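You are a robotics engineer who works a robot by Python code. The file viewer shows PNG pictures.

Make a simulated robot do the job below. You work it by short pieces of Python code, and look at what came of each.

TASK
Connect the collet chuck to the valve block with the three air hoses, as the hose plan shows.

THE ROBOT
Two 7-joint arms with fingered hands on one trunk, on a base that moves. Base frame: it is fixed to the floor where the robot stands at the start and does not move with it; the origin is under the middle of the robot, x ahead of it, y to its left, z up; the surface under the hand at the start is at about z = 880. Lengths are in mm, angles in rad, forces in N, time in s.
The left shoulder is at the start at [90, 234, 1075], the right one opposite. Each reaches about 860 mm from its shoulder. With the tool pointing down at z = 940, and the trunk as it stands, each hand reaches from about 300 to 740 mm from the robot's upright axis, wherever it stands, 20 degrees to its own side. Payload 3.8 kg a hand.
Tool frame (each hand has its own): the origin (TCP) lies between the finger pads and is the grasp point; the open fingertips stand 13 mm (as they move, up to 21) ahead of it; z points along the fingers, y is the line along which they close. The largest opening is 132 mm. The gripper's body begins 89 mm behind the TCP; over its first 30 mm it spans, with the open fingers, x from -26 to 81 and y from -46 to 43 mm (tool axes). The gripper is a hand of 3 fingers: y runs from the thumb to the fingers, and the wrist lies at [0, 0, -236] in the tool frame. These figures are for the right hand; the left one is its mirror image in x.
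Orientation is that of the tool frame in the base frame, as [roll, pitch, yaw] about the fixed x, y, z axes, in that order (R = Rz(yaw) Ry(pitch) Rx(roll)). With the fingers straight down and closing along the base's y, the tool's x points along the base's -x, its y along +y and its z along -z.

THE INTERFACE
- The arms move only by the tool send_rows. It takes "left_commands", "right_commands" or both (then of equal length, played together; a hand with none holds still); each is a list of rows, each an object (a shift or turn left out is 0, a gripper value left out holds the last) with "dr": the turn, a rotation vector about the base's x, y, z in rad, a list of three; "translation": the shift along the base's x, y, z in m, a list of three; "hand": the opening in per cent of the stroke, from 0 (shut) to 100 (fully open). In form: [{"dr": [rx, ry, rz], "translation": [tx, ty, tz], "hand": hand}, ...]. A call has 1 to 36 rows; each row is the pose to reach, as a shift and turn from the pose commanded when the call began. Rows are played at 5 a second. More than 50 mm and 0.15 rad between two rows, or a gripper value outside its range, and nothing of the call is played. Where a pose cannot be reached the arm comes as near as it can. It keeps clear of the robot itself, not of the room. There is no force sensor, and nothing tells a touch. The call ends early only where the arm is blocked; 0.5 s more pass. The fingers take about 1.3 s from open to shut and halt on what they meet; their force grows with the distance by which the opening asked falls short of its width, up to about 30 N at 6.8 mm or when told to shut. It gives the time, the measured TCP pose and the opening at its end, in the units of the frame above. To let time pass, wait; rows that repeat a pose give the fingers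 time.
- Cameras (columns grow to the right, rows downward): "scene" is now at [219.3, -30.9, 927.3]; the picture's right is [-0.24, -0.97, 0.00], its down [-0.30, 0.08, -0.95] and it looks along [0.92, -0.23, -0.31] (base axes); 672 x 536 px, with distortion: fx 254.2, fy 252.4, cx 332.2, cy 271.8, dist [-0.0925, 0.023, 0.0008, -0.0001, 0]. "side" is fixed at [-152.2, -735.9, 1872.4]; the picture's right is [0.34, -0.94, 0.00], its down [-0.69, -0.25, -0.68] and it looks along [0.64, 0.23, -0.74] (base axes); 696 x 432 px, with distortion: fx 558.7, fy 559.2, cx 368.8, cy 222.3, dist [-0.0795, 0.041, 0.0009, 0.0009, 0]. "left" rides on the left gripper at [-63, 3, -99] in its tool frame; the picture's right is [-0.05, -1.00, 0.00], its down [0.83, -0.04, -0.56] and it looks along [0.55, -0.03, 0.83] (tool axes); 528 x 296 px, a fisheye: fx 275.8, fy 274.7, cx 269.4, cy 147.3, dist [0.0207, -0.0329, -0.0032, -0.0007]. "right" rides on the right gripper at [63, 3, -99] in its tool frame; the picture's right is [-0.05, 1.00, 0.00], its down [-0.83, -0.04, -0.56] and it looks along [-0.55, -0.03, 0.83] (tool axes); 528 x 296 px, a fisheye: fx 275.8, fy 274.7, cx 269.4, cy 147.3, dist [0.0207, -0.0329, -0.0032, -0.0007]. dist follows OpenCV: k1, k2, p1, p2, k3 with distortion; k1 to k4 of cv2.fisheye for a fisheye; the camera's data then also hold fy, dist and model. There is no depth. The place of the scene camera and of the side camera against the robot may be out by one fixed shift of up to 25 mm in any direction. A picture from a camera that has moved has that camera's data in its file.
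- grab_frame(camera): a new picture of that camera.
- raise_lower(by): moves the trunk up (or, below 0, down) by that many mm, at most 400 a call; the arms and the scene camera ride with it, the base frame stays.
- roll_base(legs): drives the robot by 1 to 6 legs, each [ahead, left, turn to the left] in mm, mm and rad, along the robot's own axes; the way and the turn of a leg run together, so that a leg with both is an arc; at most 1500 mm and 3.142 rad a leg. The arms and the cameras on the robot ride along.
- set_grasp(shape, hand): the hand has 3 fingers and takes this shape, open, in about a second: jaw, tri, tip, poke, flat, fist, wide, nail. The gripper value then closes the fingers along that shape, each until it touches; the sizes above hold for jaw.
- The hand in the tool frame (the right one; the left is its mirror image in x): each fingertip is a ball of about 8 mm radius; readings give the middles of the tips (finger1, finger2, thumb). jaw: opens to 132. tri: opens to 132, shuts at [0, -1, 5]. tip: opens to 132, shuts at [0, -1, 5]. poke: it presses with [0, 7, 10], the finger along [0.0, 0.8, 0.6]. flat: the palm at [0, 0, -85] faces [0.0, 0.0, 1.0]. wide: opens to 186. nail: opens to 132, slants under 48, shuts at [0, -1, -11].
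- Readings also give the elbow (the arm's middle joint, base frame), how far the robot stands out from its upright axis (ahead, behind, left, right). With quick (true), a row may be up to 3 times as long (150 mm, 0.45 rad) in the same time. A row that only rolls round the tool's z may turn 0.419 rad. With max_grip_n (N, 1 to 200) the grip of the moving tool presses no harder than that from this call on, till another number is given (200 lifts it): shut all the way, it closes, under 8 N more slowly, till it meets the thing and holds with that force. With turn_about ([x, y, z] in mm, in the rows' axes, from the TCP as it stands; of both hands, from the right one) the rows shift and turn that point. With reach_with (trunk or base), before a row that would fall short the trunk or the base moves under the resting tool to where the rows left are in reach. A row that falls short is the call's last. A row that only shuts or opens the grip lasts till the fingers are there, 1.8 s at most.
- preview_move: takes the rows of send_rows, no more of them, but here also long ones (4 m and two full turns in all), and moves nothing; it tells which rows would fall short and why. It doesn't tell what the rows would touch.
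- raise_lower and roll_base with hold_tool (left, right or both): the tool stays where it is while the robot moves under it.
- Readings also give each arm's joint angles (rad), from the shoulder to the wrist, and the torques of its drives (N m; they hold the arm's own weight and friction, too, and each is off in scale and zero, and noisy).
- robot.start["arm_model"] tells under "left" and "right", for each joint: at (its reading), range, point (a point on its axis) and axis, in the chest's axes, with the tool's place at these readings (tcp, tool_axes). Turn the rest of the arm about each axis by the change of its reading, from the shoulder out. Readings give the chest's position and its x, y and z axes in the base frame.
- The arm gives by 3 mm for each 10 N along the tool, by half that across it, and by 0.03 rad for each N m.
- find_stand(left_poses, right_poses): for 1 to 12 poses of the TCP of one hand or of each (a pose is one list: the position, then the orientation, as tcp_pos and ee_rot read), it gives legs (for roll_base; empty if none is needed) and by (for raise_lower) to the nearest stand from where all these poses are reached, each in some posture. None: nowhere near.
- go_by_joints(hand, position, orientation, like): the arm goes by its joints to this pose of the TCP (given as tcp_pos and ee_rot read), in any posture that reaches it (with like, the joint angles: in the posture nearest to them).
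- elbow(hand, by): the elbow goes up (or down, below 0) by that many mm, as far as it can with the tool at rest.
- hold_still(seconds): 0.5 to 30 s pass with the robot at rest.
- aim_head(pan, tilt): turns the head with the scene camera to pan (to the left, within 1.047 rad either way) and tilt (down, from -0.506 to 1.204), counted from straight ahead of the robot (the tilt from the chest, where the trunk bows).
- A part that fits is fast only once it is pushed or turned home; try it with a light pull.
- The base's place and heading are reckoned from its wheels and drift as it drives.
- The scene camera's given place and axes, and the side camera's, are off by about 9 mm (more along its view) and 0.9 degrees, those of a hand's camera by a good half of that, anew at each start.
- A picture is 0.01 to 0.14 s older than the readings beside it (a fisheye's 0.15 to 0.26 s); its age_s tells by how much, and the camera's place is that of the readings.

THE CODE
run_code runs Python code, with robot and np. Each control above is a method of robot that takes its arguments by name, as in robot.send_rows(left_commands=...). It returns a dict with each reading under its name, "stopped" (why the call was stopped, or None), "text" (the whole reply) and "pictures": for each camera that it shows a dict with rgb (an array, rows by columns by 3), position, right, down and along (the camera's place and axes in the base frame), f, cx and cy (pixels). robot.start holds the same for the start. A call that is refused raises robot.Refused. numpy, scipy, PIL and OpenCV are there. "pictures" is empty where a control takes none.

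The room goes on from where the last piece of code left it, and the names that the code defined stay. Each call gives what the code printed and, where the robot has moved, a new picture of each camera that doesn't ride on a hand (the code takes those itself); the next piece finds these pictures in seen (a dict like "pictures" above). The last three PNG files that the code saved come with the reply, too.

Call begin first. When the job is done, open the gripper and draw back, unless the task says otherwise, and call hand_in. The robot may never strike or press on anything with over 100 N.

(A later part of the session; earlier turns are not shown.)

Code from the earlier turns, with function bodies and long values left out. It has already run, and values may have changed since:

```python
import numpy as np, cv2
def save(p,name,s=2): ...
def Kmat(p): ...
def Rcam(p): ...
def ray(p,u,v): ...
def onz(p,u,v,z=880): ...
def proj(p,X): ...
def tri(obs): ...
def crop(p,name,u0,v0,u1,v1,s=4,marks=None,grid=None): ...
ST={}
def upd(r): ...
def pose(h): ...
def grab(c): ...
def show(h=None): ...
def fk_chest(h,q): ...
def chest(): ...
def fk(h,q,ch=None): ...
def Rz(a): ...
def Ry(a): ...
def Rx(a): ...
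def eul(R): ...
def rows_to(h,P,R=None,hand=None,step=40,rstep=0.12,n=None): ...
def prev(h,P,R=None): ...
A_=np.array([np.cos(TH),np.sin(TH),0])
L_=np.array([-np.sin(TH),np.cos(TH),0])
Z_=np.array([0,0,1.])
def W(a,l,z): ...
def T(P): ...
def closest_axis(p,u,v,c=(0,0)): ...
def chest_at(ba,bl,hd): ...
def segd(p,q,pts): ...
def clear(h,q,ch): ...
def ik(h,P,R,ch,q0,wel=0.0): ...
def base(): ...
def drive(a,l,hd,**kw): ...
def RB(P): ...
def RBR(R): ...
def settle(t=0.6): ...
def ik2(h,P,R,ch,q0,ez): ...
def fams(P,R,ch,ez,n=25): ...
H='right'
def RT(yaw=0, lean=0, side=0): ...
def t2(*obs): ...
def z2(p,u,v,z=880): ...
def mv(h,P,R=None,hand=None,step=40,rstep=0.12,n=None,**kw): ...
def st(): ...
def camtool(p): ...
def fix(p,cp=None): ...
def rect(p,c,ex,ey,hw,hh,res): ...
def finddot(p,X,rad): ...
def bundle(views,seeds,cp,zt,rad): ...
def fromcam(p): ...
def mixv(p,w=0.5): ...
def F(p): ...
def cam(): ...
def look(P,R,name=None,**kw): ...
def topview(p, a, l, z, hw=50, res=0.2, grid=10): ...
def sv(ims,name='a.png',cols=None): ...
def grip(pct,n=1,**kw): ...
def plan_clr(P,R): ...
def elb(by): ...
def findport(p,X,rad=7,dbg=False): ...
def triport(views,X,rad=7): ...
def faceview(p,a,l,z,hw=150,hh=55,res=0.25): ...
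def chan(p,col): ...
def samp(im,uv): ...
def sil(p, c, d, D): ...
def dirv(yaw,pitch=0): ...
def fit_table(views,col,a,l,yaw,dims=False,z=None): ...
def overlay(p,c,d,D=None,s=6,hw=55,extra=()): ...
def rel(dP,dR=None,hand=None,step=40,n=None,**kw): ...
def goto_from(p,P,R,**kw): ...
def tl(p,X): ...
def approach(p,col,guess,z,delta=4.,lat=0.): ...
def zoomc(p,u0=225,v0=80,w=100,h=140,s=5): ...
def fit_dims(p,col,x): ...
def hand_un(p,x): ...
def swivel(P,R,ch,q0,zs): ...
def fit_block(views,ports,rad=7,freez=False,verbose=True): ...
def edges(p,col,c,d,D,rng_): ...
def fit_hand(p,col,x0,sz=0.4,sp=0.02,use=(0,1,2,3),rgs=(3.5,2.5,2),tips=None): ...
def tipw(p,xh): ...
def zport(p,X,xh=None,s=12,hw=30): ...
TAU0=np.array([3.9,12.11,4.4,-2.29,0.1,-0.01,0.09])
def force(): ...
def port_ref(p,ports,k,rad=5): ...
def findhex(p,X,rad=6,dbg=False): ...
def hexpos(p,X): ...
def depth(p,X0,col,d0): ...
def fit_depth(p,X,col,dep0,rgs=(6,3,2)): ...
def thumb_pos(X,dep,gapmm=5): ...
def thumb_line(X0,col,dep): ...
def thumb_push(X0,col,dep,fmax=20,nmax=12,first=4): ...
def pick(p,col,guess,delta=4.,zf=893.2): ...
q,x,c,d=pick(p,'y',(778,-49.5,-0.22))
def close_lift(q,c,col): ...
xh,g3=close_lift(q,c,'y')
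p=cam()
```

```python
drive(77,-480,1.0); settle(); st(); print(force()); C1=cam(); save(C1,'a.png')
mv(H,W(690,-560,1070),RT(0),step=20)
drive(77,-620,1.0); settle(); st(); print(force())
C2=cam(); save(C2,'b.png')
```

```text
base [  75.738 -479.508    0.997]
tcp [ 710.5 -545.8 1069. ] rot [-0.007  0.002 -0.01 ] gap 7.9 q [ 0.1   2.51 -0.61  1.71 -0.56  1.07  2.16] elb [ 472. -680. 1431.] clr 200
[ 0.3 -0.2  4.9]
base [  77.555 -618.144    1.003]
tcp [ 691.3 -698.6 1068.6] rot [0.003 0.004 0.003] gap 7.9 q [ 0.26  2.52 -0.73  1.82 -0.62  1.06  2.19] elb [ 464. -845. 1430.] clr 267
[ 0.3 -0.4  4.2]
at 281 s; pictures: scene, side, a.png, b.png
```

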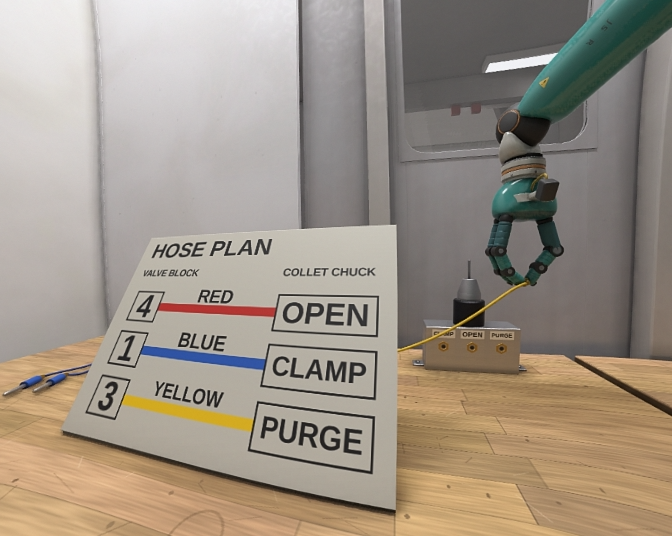

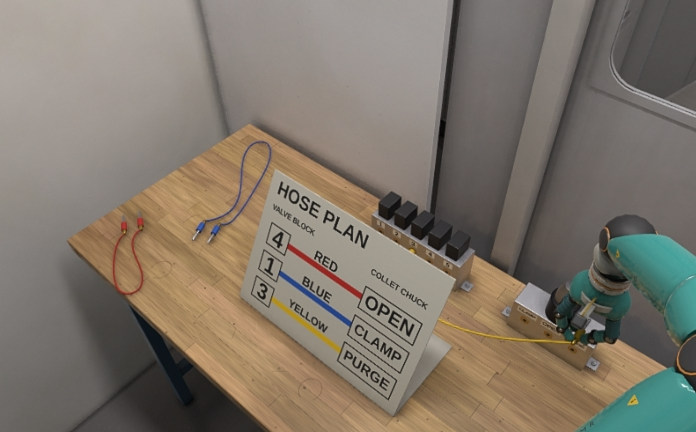

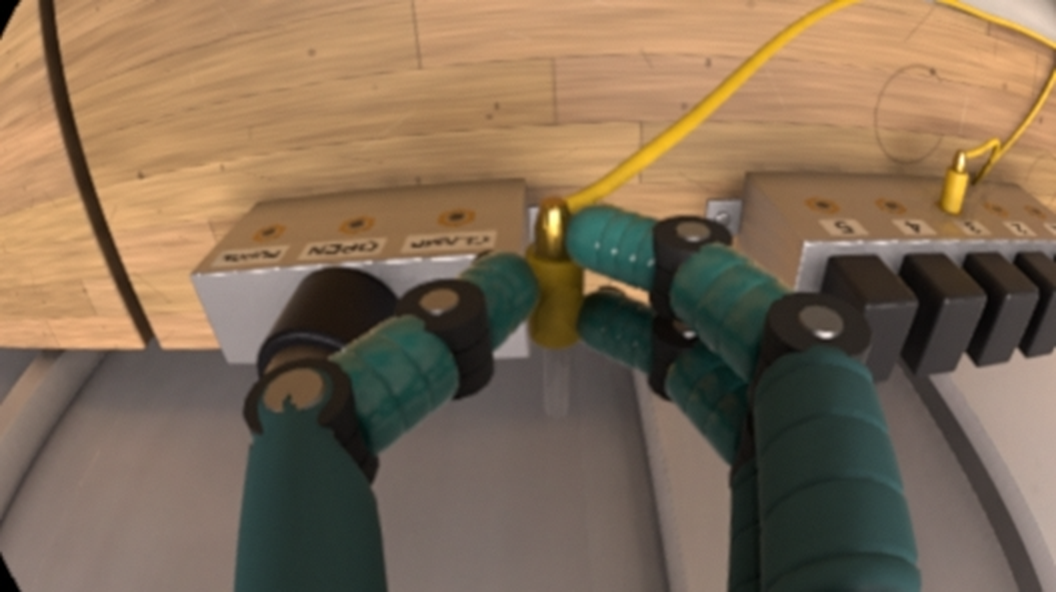

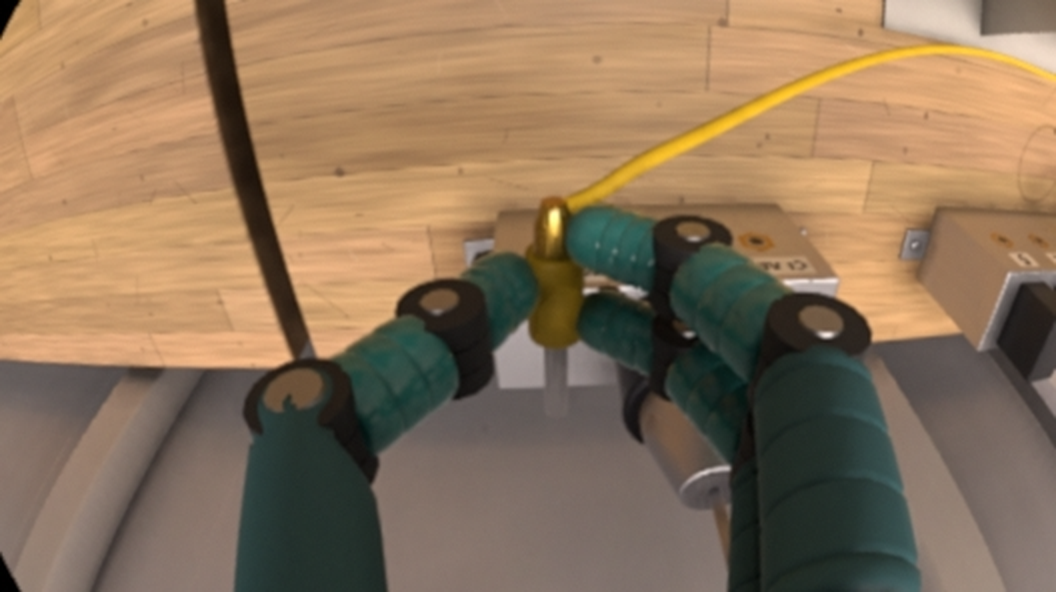

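```python
cv=[C2]
cv.append(look(W(690,-770,1040),RT(0),step=25)); 
cv.append(look(W(670,-730,950),RT(0),step=25)); st()
cv.append(look(W(670,-675,940),RT(0),step=25)); 
cv.append(look(W(685,-622,935),RT(0),step=25)); st()
cv.append(look(W(695,-700,938),RT(0),step=25)); st()
CH={}
for k,l in[('CLAMP',-592),('OPEN',-647),('PURGE',-702)]:
    X,e=triport(cv,W(756,l,930),10); print(k,None if X is None else T(X).round(1),e); CH[k]=X
sv([faceview(p,756,-648,935,hw=110,hh=45,res=0.25) for p in cv[2:]],cols=2)
```

```text
tcp [ 669.2 -733.4  949.9] rot [0.007 0.004 0.   ] gap 7.8 q [ 0.4   2.33 -1.    2.01 -0.94  0.8   2.36] elb [ 497. -879. 1384.] clr 241
tcp [ 685.  -622.6  934.1] rot [-0.004  0.002 -0.007] gap 7.7 q [ 0.29  1.92 -0.47  1.87 -1.31  1.18  2.8 ] elb [ 566. -872. 1280.] clr 144
tcp [ 695.9 -698.5  935.1] rot [-0.005  0.003  0.001] gap 6.6 q [ 0.26  2.2  -0.77  1.88 -1.02  0.88  2.47] elb [ 527. -868. 1352.] clr 215
CLAMP [ 755.8 -590.5  930.4] [0.8, 0.2, 0.6, 0.4]
OPEN [ 756.2 -642.4  930.2] [0.1, 0.4, 0.4]
PURGE [ 749.4 -696.7  934.6] [5.7, 0.6, 3.3, 2.4]
at 291 s; pictures: scene, side, a.png
```

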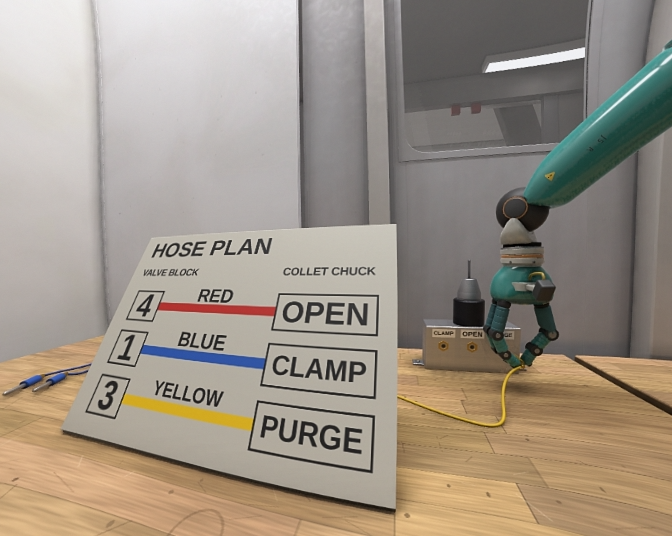

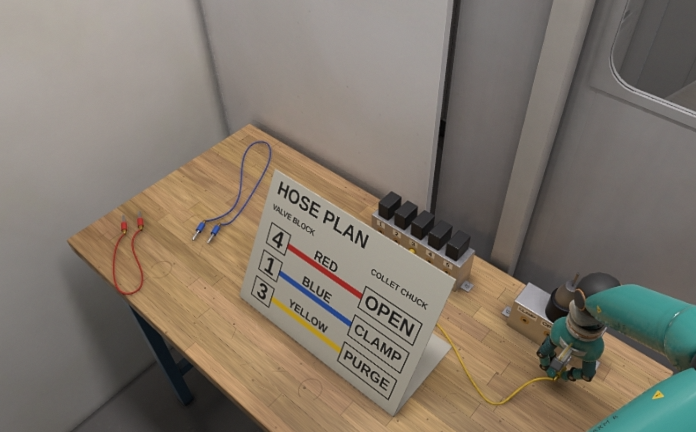

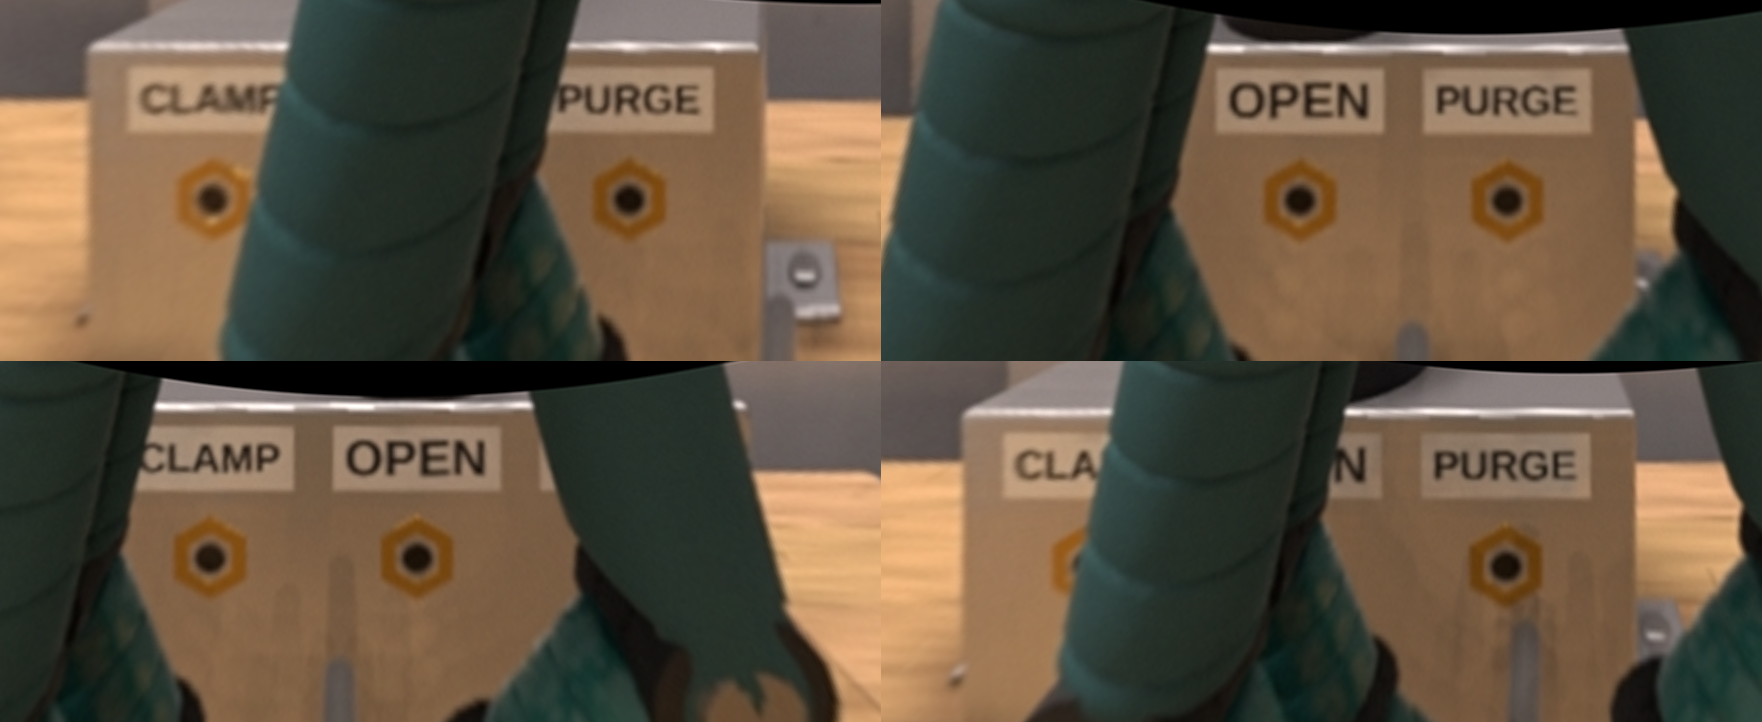

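```python
CH={k:W(756,l,930.3) for k,l in[('CLAMP',-590.4),('OPEN',-642.4),('PURGE',-694.4)]}
CB=fit_block(cv[2:],CH,5)
print(ST['right_fingertips'])
for g in(g3,cv[2],cv[4],cv[5]): x=fit_hand(g,'y',xh)
sv([overlay(g,*hand_un(g,xh),s=5,hw=62) for g in(g3,cv[4],cv[5])])
```

```text
block shift [ 0.119 -0.046 -0.135 -0.003] obs [(0, 'CLAMP'), (0, 'PURGE'), (1, 'OPEN'), (1, 'PURGE'), (2, 'CLAMP'), (2, 'OPEN'), (3, 'PURGE')] res [ 0.4  0.1  1.  -0.1  0.3  0.3 -0.1  0.3 -0.2 -0.4 -0.4 -0.7 -0.3  1.8]
[[11.1, 10.8, 4.5], [-11.8, 12.8, 5.9], [-0.5, -11.0, 4.0]]
hand fit [-3.895  0.793  7.556 -0.014  0.015] tip [-44.89   0.21   6.93] rms 0.47 [ 4 14  6  3]
hand fit [-3.95   0.896  7.556 -0.015  0.018] tip [-44.94   0.3    6.8 ] rms 0.41 [ 4 14  7  3]
hand fit [-3.612  0.965  7.533 -0.016  0.025] tip [-44.59   0.3    6.51] rms 0.4 [ 4 14  7  3]
hand fit [-2.824  0.956  7.66  -0.032  0.023] tip [-43.79  -0.35   6.7 ] rms 0.52 [ 5 14  7  3]
at 291 s; pictures: a.png
```

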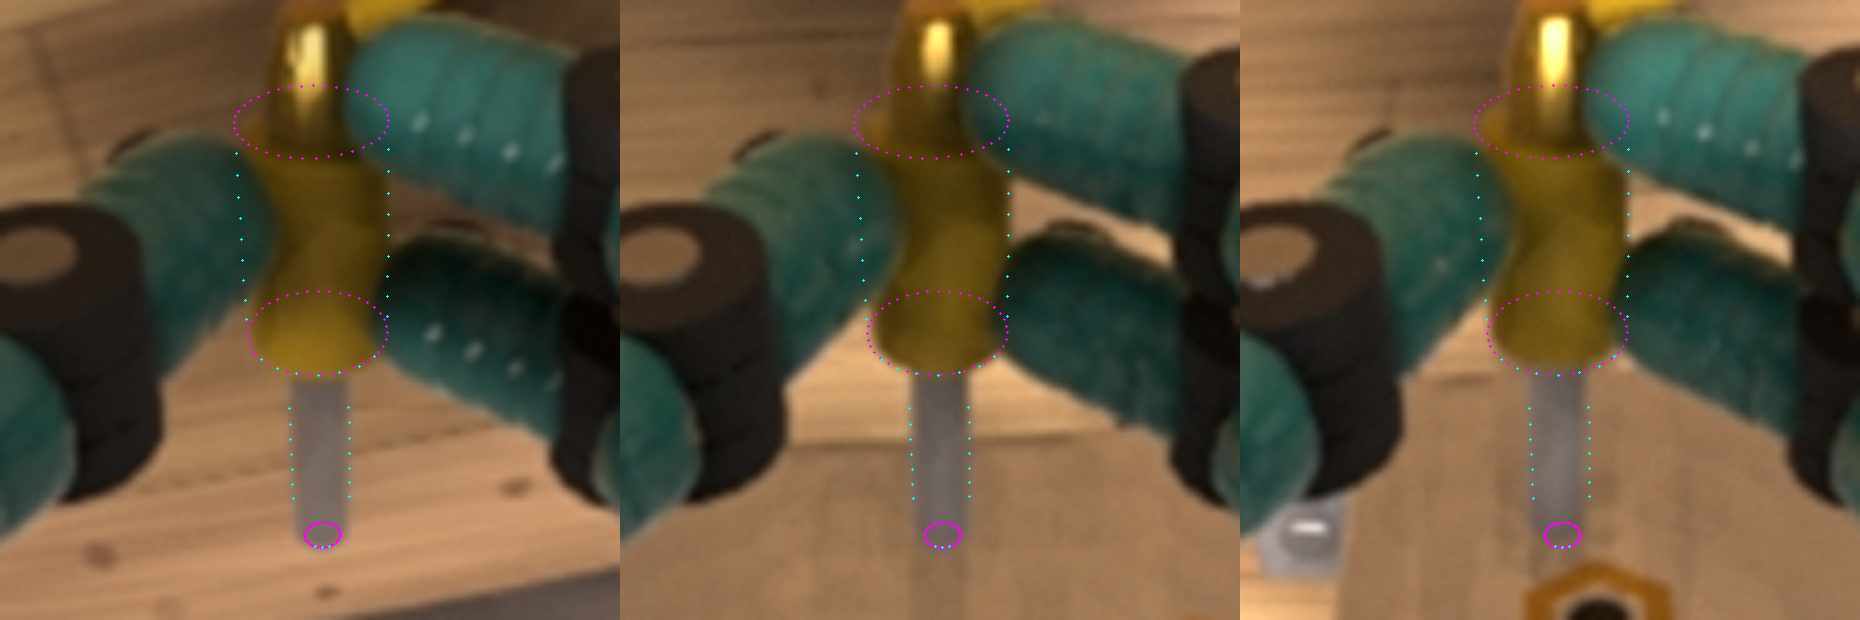

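```python
def portX(p,X0):
    uv=findport(p,X0,5); uh,s=findhex(p,X0,5)
    u=uh if uv is None or np.linalg.norm(uv-uh)>1.5 else (uv+uh)/2
    o,d=ray(p,*u); X=o+d*((X0-o)@d); return X
def line_up(p,X0,xh,gap):
    X=portX(p,X0); t,d=tipw(p,xh); yaw=np.arctan2(d@L_,d@A_)
    dR=Rz(-yaw) if abs(yaw)>0.012 else np.eye(3); t2_=p['tcp']+dR@(t-p['tcp'])
    rel(X-gap*A_-t2_,dR,step=5); settle(0.7); q=cam()
    X=portX(q,X0); t,d=tipw(q,xh); print('port-tip',T(X-t).round(2),'dir',T(d).round(3),'port',T(X).round(1),'gap',ST['right_finger_gap'])
    return q,X,t
xh=np.array([-3.4,0.95,7.7,-0.025,0.008])
q,X,t=line_up(cv[5],CB['PURGE'],xh,7); st()
x=fit_hand(q,'y',xh)
sv([zport(q,X,xh,s=11),overlay(q,*hand_un(q,xh),s=6)])
```

```text
port-tip [7.58 0.89 1.29] dir [1.    0.003 0.007] port [ 756.1 -694.1  930.4] gap 6.7
tcp [ 703.9 -696.9  936.1] rot [-0.005  0.001  0.027] gap 6.7 q [ 0.25  2.17 -0.75  1.85 -1.03  0.91  2.44] elb [ 533. -870. 1347.] clr 217
hand fit [-2.745  0.427  7.798 -0.032  0.026] tip [-43.71  -0.87   6.73] rms 0.56 [ 5 14  7  3]
at 292 s; pictures: scene, side, a.png
```

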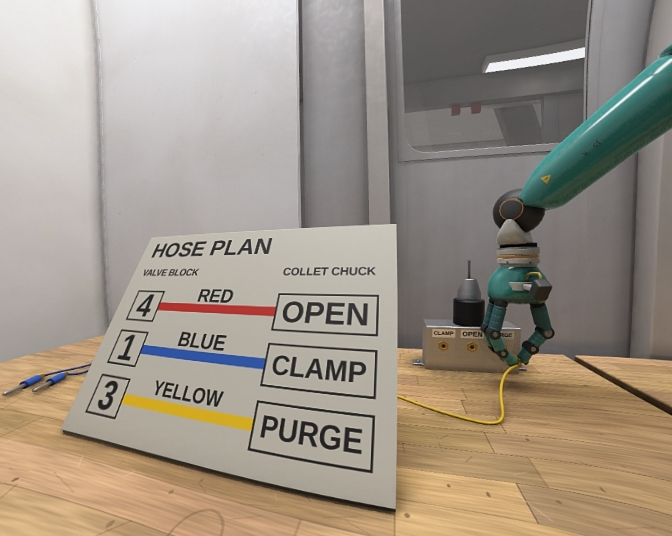

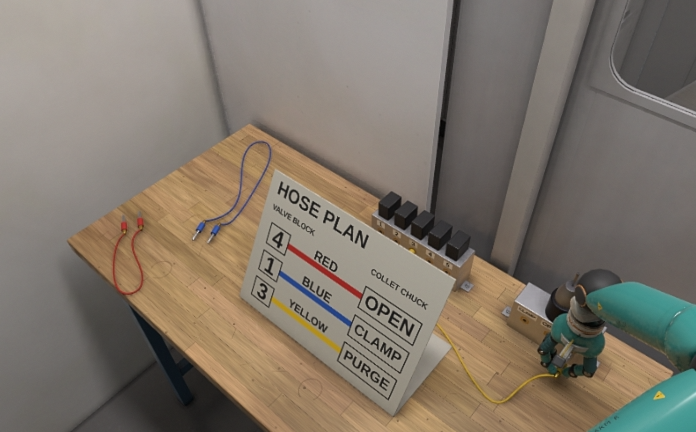

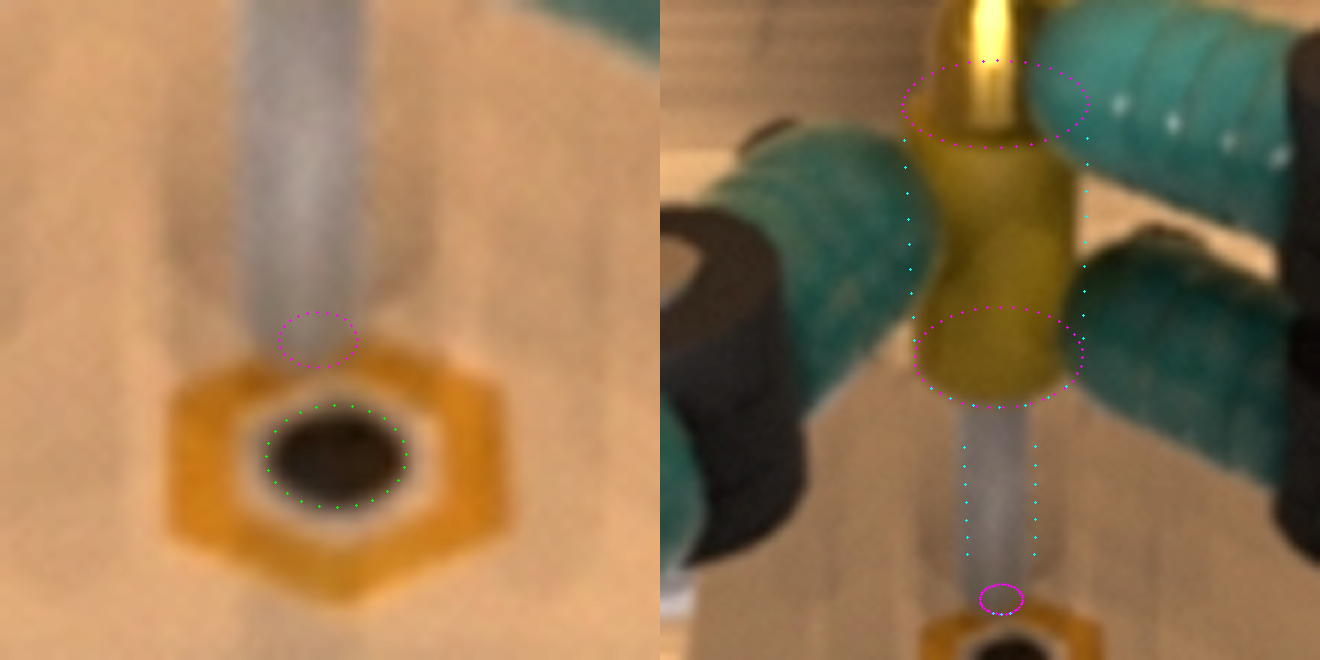

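```python
def tare():
    global TAU0; TAU0=np.array(ST['right_joint torques'])
def feed(n,stepmm=3.5,flim=7.5):
    ims=[]
    for i in range(n):
        rel(stepmm*A_,step=1.8); settle(0.5); pp=cam(); Fv=force(); print(T(pp['tcp']).round(1),'F',Fv,ST['right_finger_gap']); ims.append(zoomc(pp,240,90,75,140,4))
        if Fv[0]>flim or T(pp['tcp'])[0]>726: break
    return ims,pp
tare()
rel(4.5*A_+1.6*L_+1.0*Z_,step=2); settle(0.6); pp=cam(); i0=zoomc(pp,240,90,75,140,4)
ims,pp=feed(2,flim=4)
sv([i0]+ims)
```

```text
[ 711.5 -693.4  937.7] F [ 0.7 -0.   0.2] 6.1
[ 716.4 -695.   939.3] F [-0.  -0.1 -0.4] 6.0
at 296 s; pictures: scene, side, a.png
```

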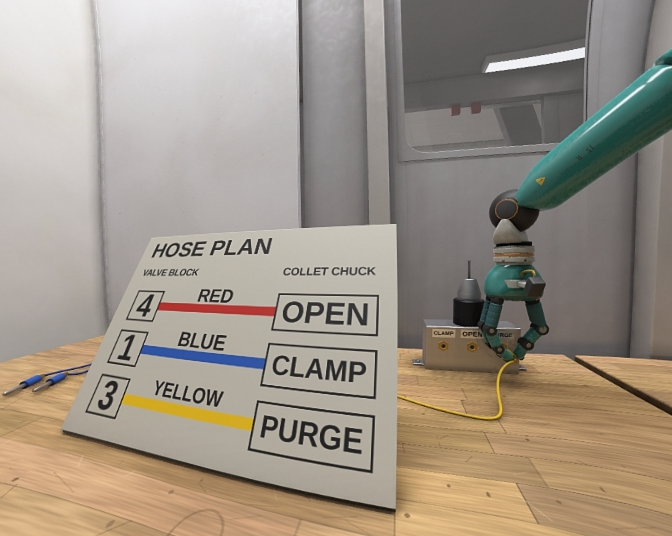

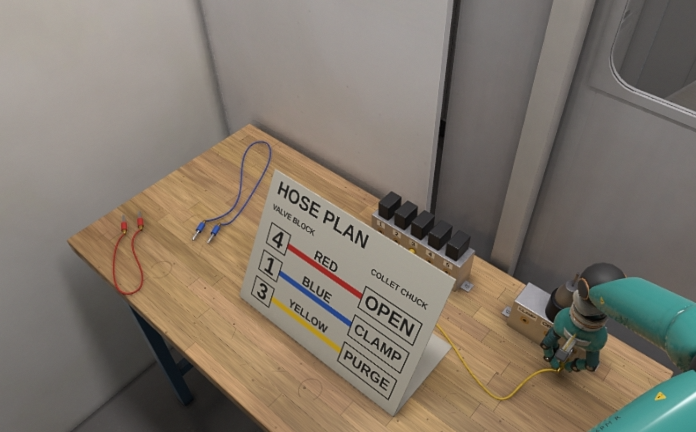

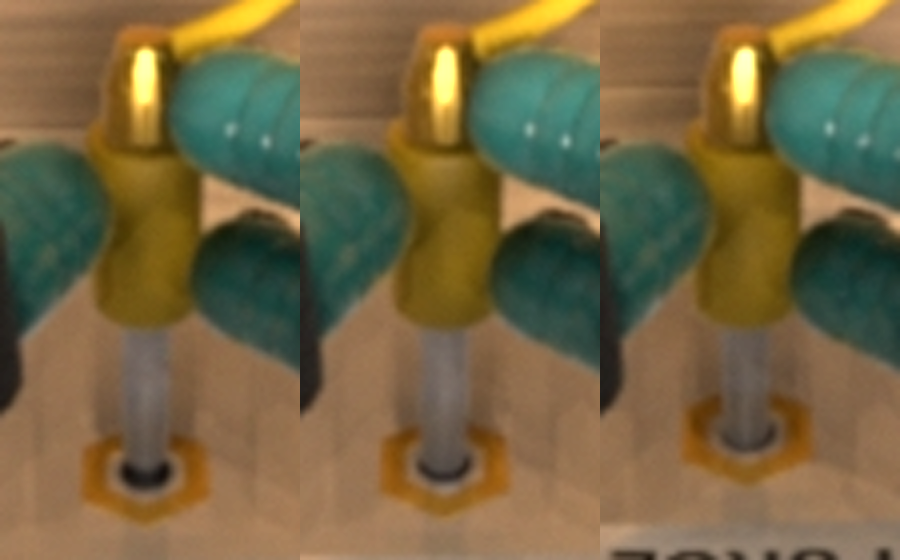

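```python
ims,pp=feed(4)
def release(X0,col,back=3):
    rel(-back*A_,step=1.5); grip(20); settle(0.6); p=cam(); x,m,X=depth(p,X0,col,14); print('released: depth',x.round(2),'F',force())
    return p,x,m,X
p,x,m,X=release(CB['PURGE'],'y',back=4)
sv(ims); sv([overlay(p,*m,extra=[X])],'b.png')
```

```text
[ 718.7 -696.2  939.3] F [ 0.3 -1.   0.6] 4.8
[ 721.4 -696.2  938.4] F [ 3.2 -0.7  0. ] 5.2
[ 722.6 -695.5  938.7] F [ 7.2 -0.8 -0.1] 5.3
[ 726.2 -695.8  939.6] F [ 4.8 -1.  -0. ] 5.3
released: depth [13.8  -0.07  0.01] F [-0.1 -0.   0.6]
at 304 s; pictures: scene, side, a.png, b.png
```

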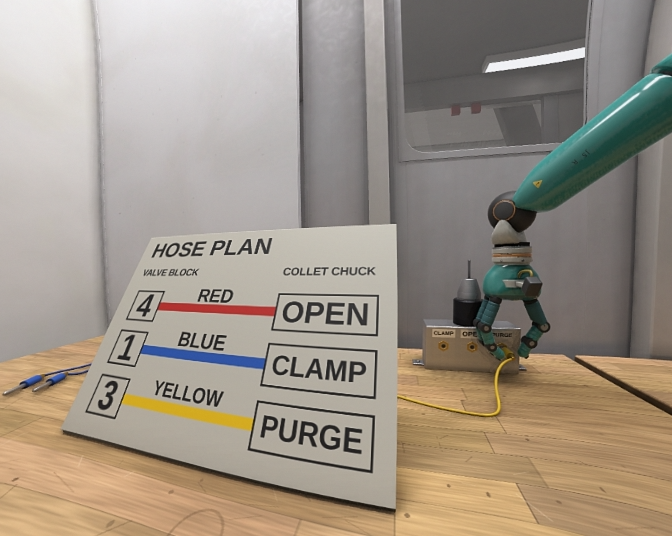

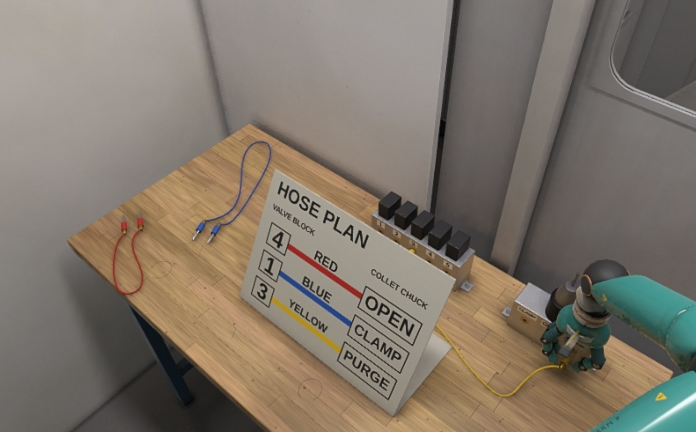

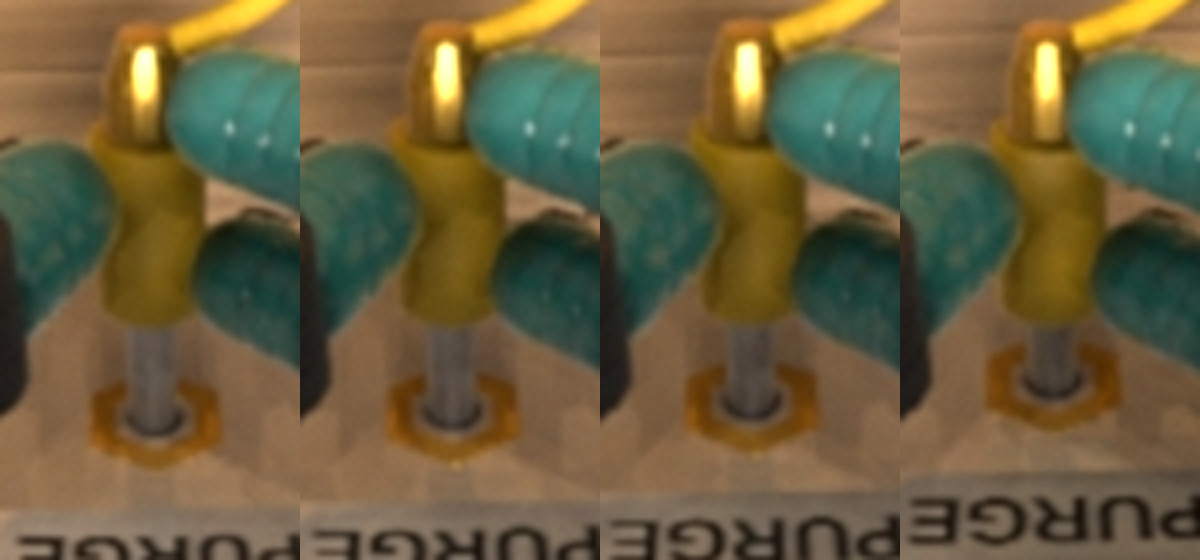

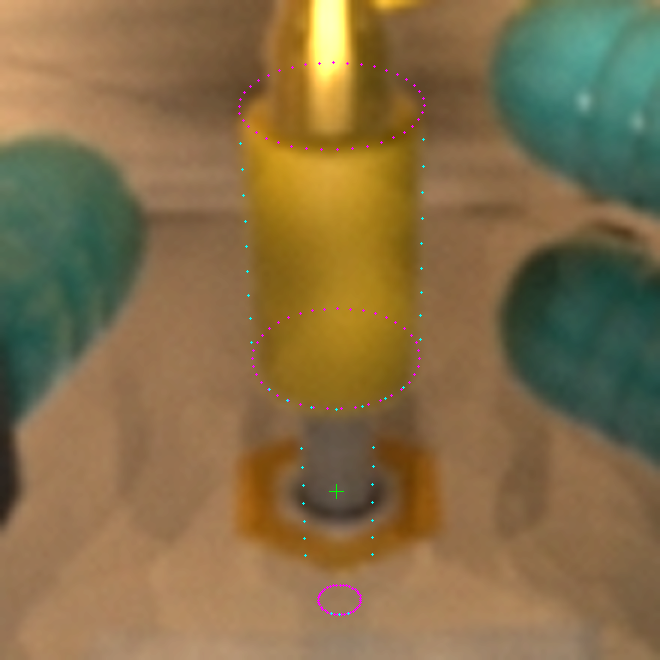

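```python
rel(24*Z_,step=8)
p,x,m,X,t=thumb_line(CB['PURGE'],'y',13.8); tare()
sv([overlay(p,*m,s=5,extra=[X,m[0]-26*A_])]); save(p,'b.png')
```

```text
tcp [ 690.1 -674.   933.9] rot [ 0.003  0.003 -0.001] gap 24.3 q [ 0.23  2.14 -0.67  1.9  -1.09  0.92  2.58] elb [ 538. -869. 1338.] clr 194
F [-0.1  0.1 -0.3] depth [15.14 -0.3   0.01] port [ 756.3 -694.5  930.2] tail in tool [-14.6 -20.8   4.7] thumb [-0.8, -22.1, 4.1]
at 308 s; pictures: scene, side, a.png, b.png
```

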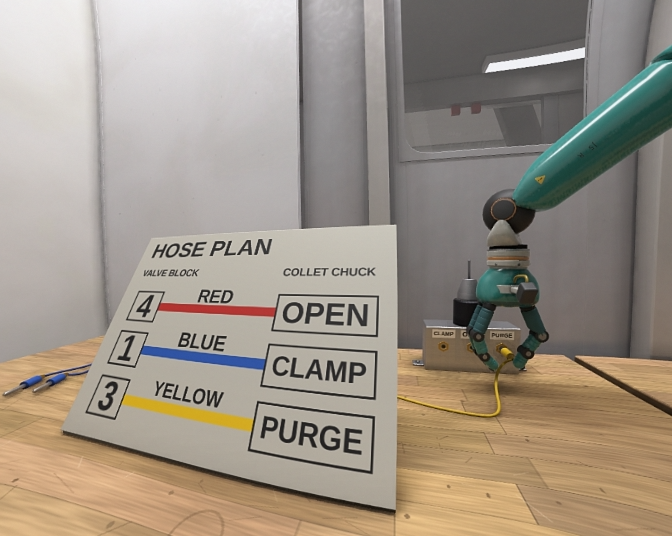

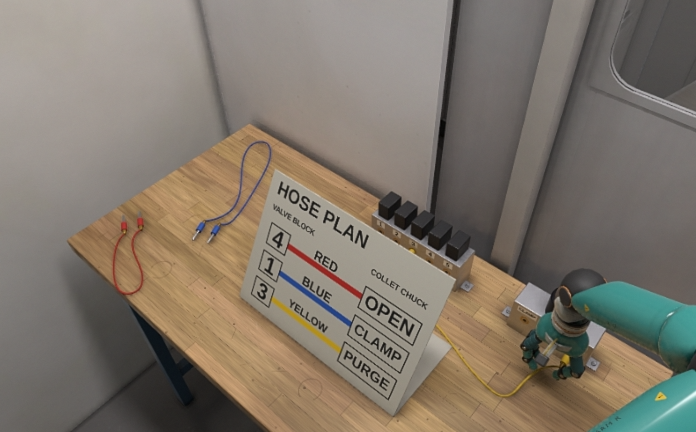

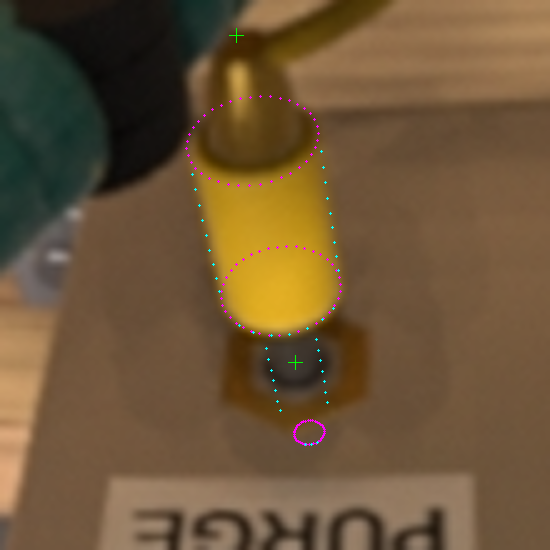

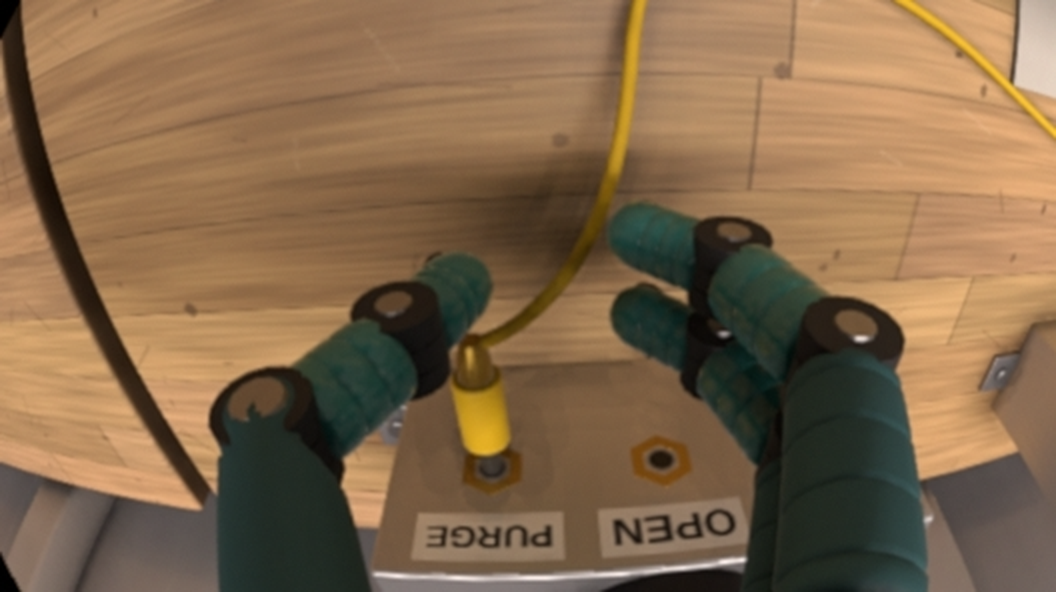

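```python
rel(1.3*L_+2*A_,step=2)
ims,tot=thumb_push(CB['PURGE'],'y',15,fmax=22,nmax=13,first=3)
sv(ims[-7:])
```

```text
[ 698.1 -672.   935.3] F [ 0.6 -0.1 -0.2] depth [14.9  -0.55  0.02] tail in tool [ -6.5 -22.7   5. ]
[ 698.7 -671.6  934.5] F [ 3.1 -0.2  0.3] depth [15.71 -0.09  0.02] tail in tool [ -4.9 -23.1   4.2]
[ 700.4 -670.4  936.1] F [ 5.5  0.  -0.1] depth [16.88  0.09  0.02] tail in tool [ -5.8 -23.6   5.8]
[ 701.7 -670.7  934.4] F [ 8.2  0.2 -1. ] depth [18.31 -0.09  0.03] tail in tool [ -3.9 -23.    4.2]
[ 703.3 -671.   934.7] F [12.1  0.4 -0.3] depth [19.44 -0.19  0.02] tail in tool [ -3.8 -23.5   4.4]
[ 706.9 -671.4  935.1] F [10.6 -0.4 -0.4] depth [22.97 -0.14  0.02] tail in tool [ -4.6 -23.2   4.8]
[ 710.1 -673.   935.1] F [ 9.7 -0.6  0.1] depth [25.78 -0.66  0.03] tail in tool [ -4.2 -23.    4.8]
[ 713.6 -670.6  935.4] F [11.   0.1 -0.5] depth [28.75 -0.25  0.02] tail in tool [ -4.7 -23.5   5.1]
[ 715.2 -671.1  935.6] F [14.4 -0.  -0.7] depth [29.43 -0.16  0.01] tail in tool [ -4.4 -23.3   5.3]
[ 714.9 -671.9  936.2] F [20.2 -0.5 -0.6] depth [29.35 -0.1   0.02] tail in tool [ -4.9 -23.4   6. ]
[ 715.1 -671.9  934. ] F [24.7 -0.3 -3. ] depth [29.24 -0.2   0.02] tail in tool [ -3.  -22.6   3.8]
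at 322 s; pictures: scene, side, a.png
```

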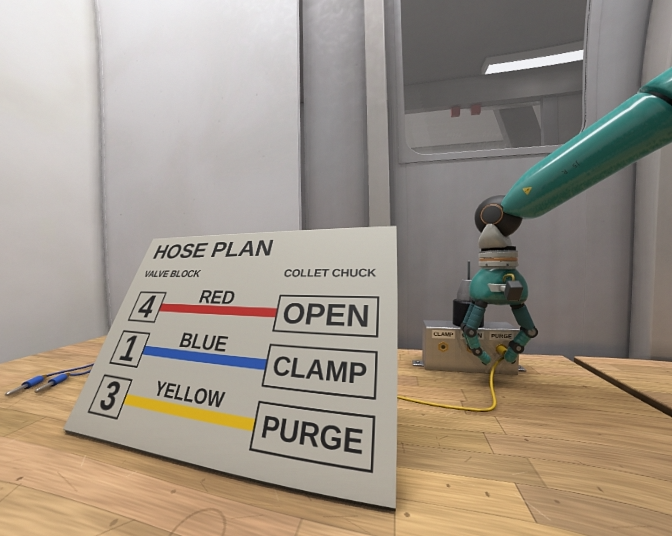

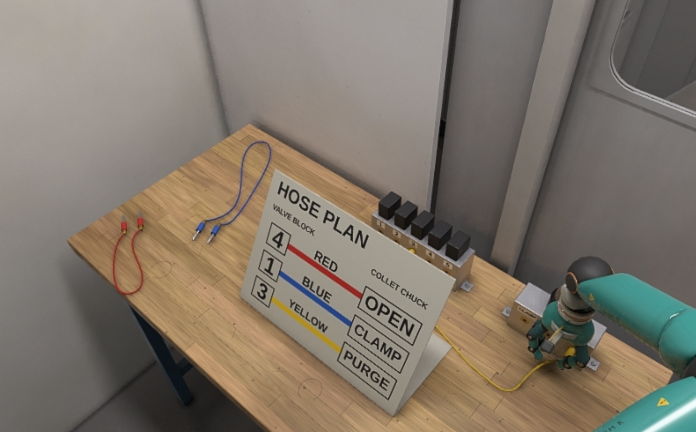

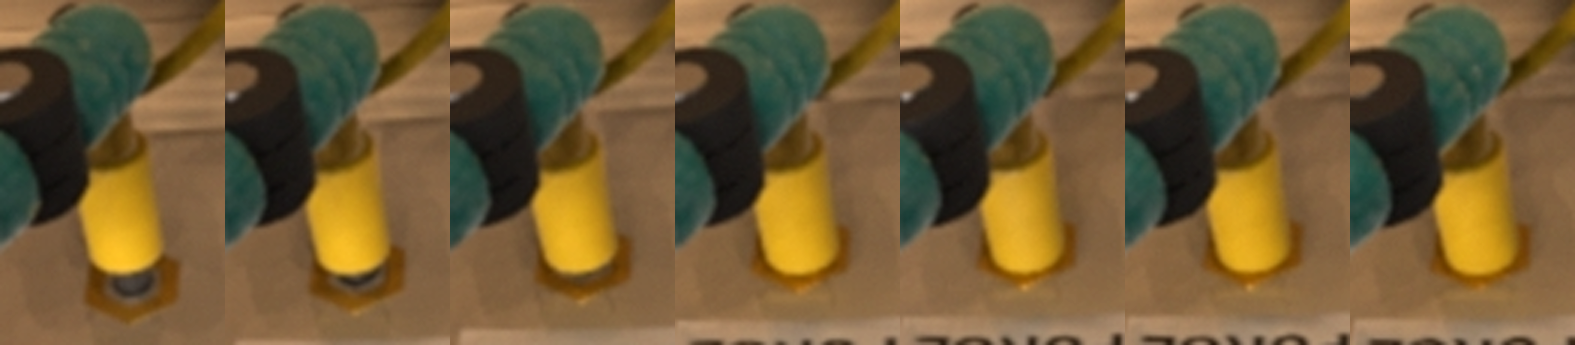

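```python
rel(-24*A_,step=4); settle(0.5); p=cam(); print(force(),depth(p,CB['PURGE'],'y',29)[0]); st()
rel(50*Z_,step=12); mv(H,W(695,-680,1075),RT(0),step=25); elb(80); st()
mv(H,W(712,-680,1110),RT(0),step=25); elb(80); st()
p=cam(); save(p,'a.png')
drive(77,-250,1.0); settle(); st(); p=cam(); save(p,'b.png')
drive(77,30,1.0); settle(); st()
```

```text
[-0.1 -0.1  0.6] [29.472 -0.112  0.008]
tcp [ 702.5 -672.   934.3] rot [ 0.005  0.002 -0.003] gap 24.8 q [ 0.22  2.1  -0.63  1.84 -1.1   0.97  2.56] elb [ 543. -871. 1329.] clr 196
tcp [ 696.8 -681.2 1075.2] rot [-0.002 -0.002 -0.002] gap 26.2 q [ 0.15  2.55 -0.64  1.78 -0.55  1.06  2.18] elb [ 465. -821. 1436.] clr 260
tcp [ 710.9 -681.1 1110.1] rot [0.005 0.    0.   ] gap 26.2 q [ 0.2   2.52 -0.61  1.66 -0.58  1.2   2.18] elb [ 466. -830. 1433.] clr 290
base [  79.745 -256.28     1.001]
tcp [ 715.1 -321.3 1109.8] rot [0.005 0.    0.   ] gap 26.2 q [ 0.2   2.52 -0.61  1.66 -0.58  1.2   2.18] elb [ 472. -473. 1430.] clr 228
base [76.248 14.764  1.005]
tcp [ 709.4  -39.6 1110.3] rot [ 0.007 -0.003  0.007] gap 26.2 q [ 0.2   2.52 -0.61  1.66 -0.58  1.2   2.18] elb [ 467. -190. 1430.] clr 228
at 336 s; pictures: scene, side, a.png, b.png
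```

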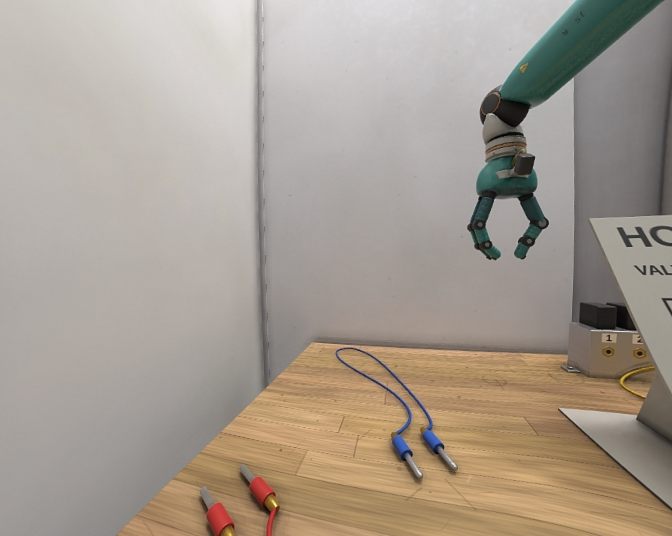

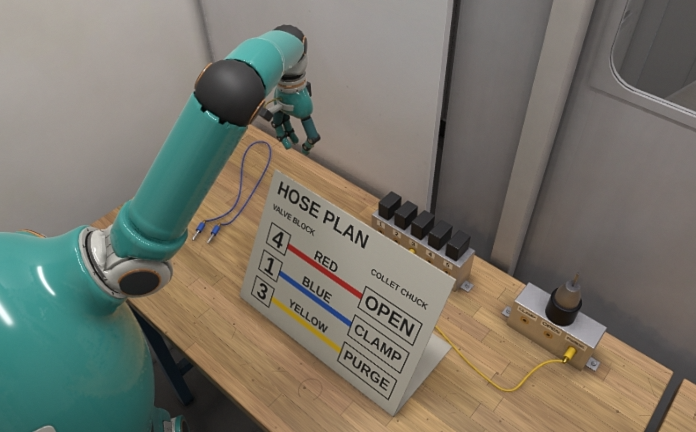

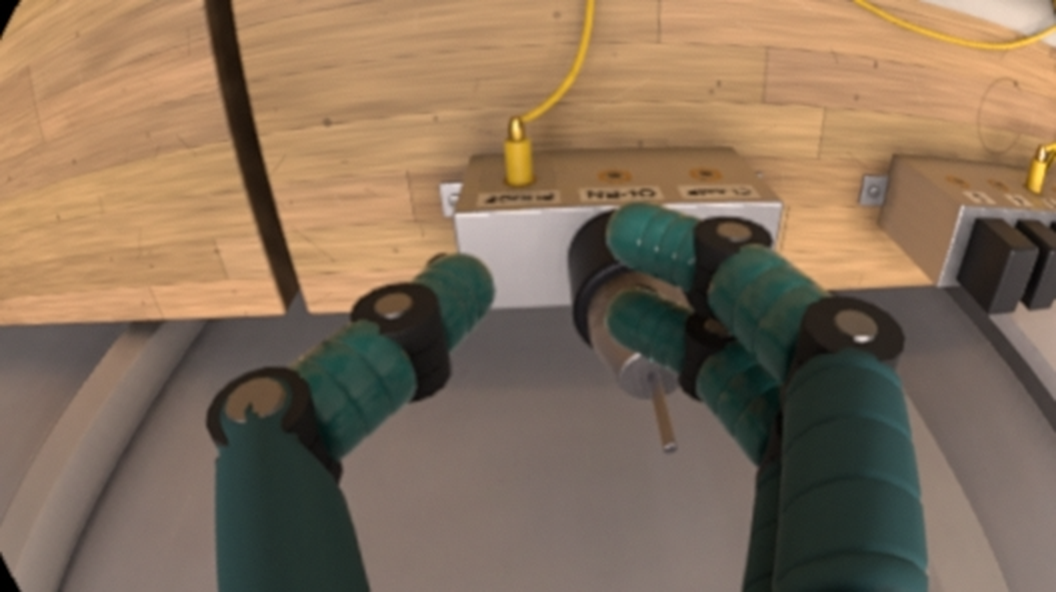

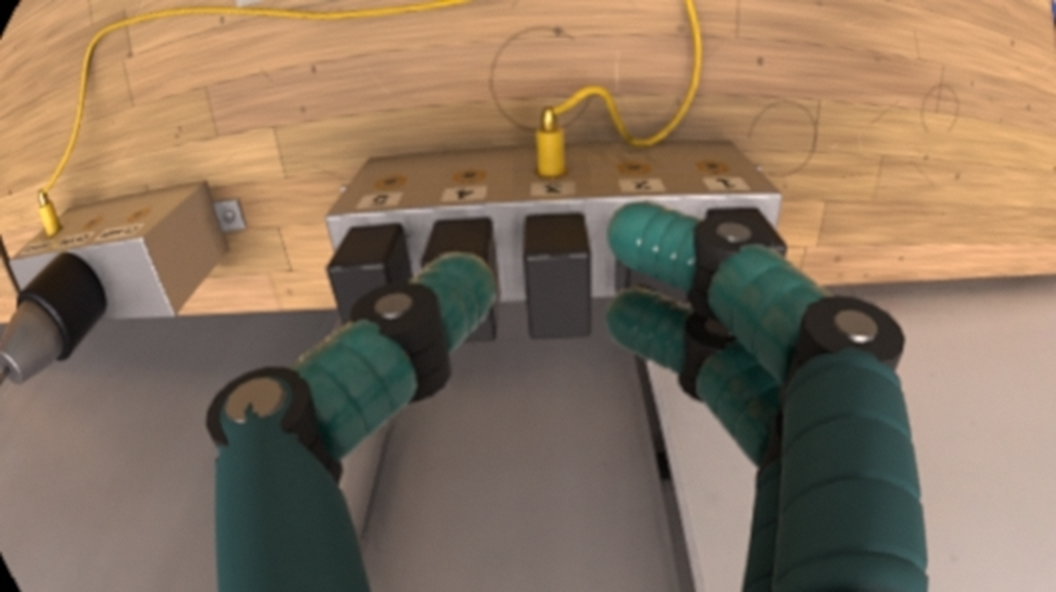

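```python
mv(H,W(680,60,1070),RT(0.6),step=30); st()
mv(H,W(640,90,1040),RT(2.0),step=30); st()
prev(H,W(560,105,990),RT(3.57))
mv(H,W(560,105,990),RT(3.57),step=30); st()
p=look(W(542,102,945),RT(3.57),step=20); st()
sv([topview(p,530,110,887.5)]); save(p,'b.png')
```

```text
tcp [ 677.7   58.1 1066.1] rot [-0.007  0.003  0.601] gap 26.2 q [-0.05  2.26 -0.02  1.73 -0.91  1.27  2.08] elb [ 529. -189. 1377.] clr 194
tcp [ 644.1   92.2 1043.2] rot [0.006 0.    2.001] gap 26.2 q [-0.29  2.21  0.29  1.81 -1.01  1.26  0.86] elb [ 544. -180. 1356.] clr 179
every row is in reach
right fingertips at the last pose, as now bent (base frame): [[574.0, -113.0, 984.0], [550.0, -115.0, 985.0], [559.0, -71.0, 986.0]]
tcp [558.8 103.5 992.4] rot [-0.001 -0.003 -2.715] gap 26.2 q [-0.45  2.2   0.46  2.1  -1.16  1.12 -0.36] elb [ 549. -171. 1348.] clr 160
tcp [542.9 101.8 943.9] rot [-0.001 -0.003 -2.717] gap 26.2 q [-0.6   2.27  0.45  2.16 -1.24  0.94 -0.28] elb [ 552. -144. 1350.] clr 145
at 345 s; pictures: scene, side, a.png, b.png
```

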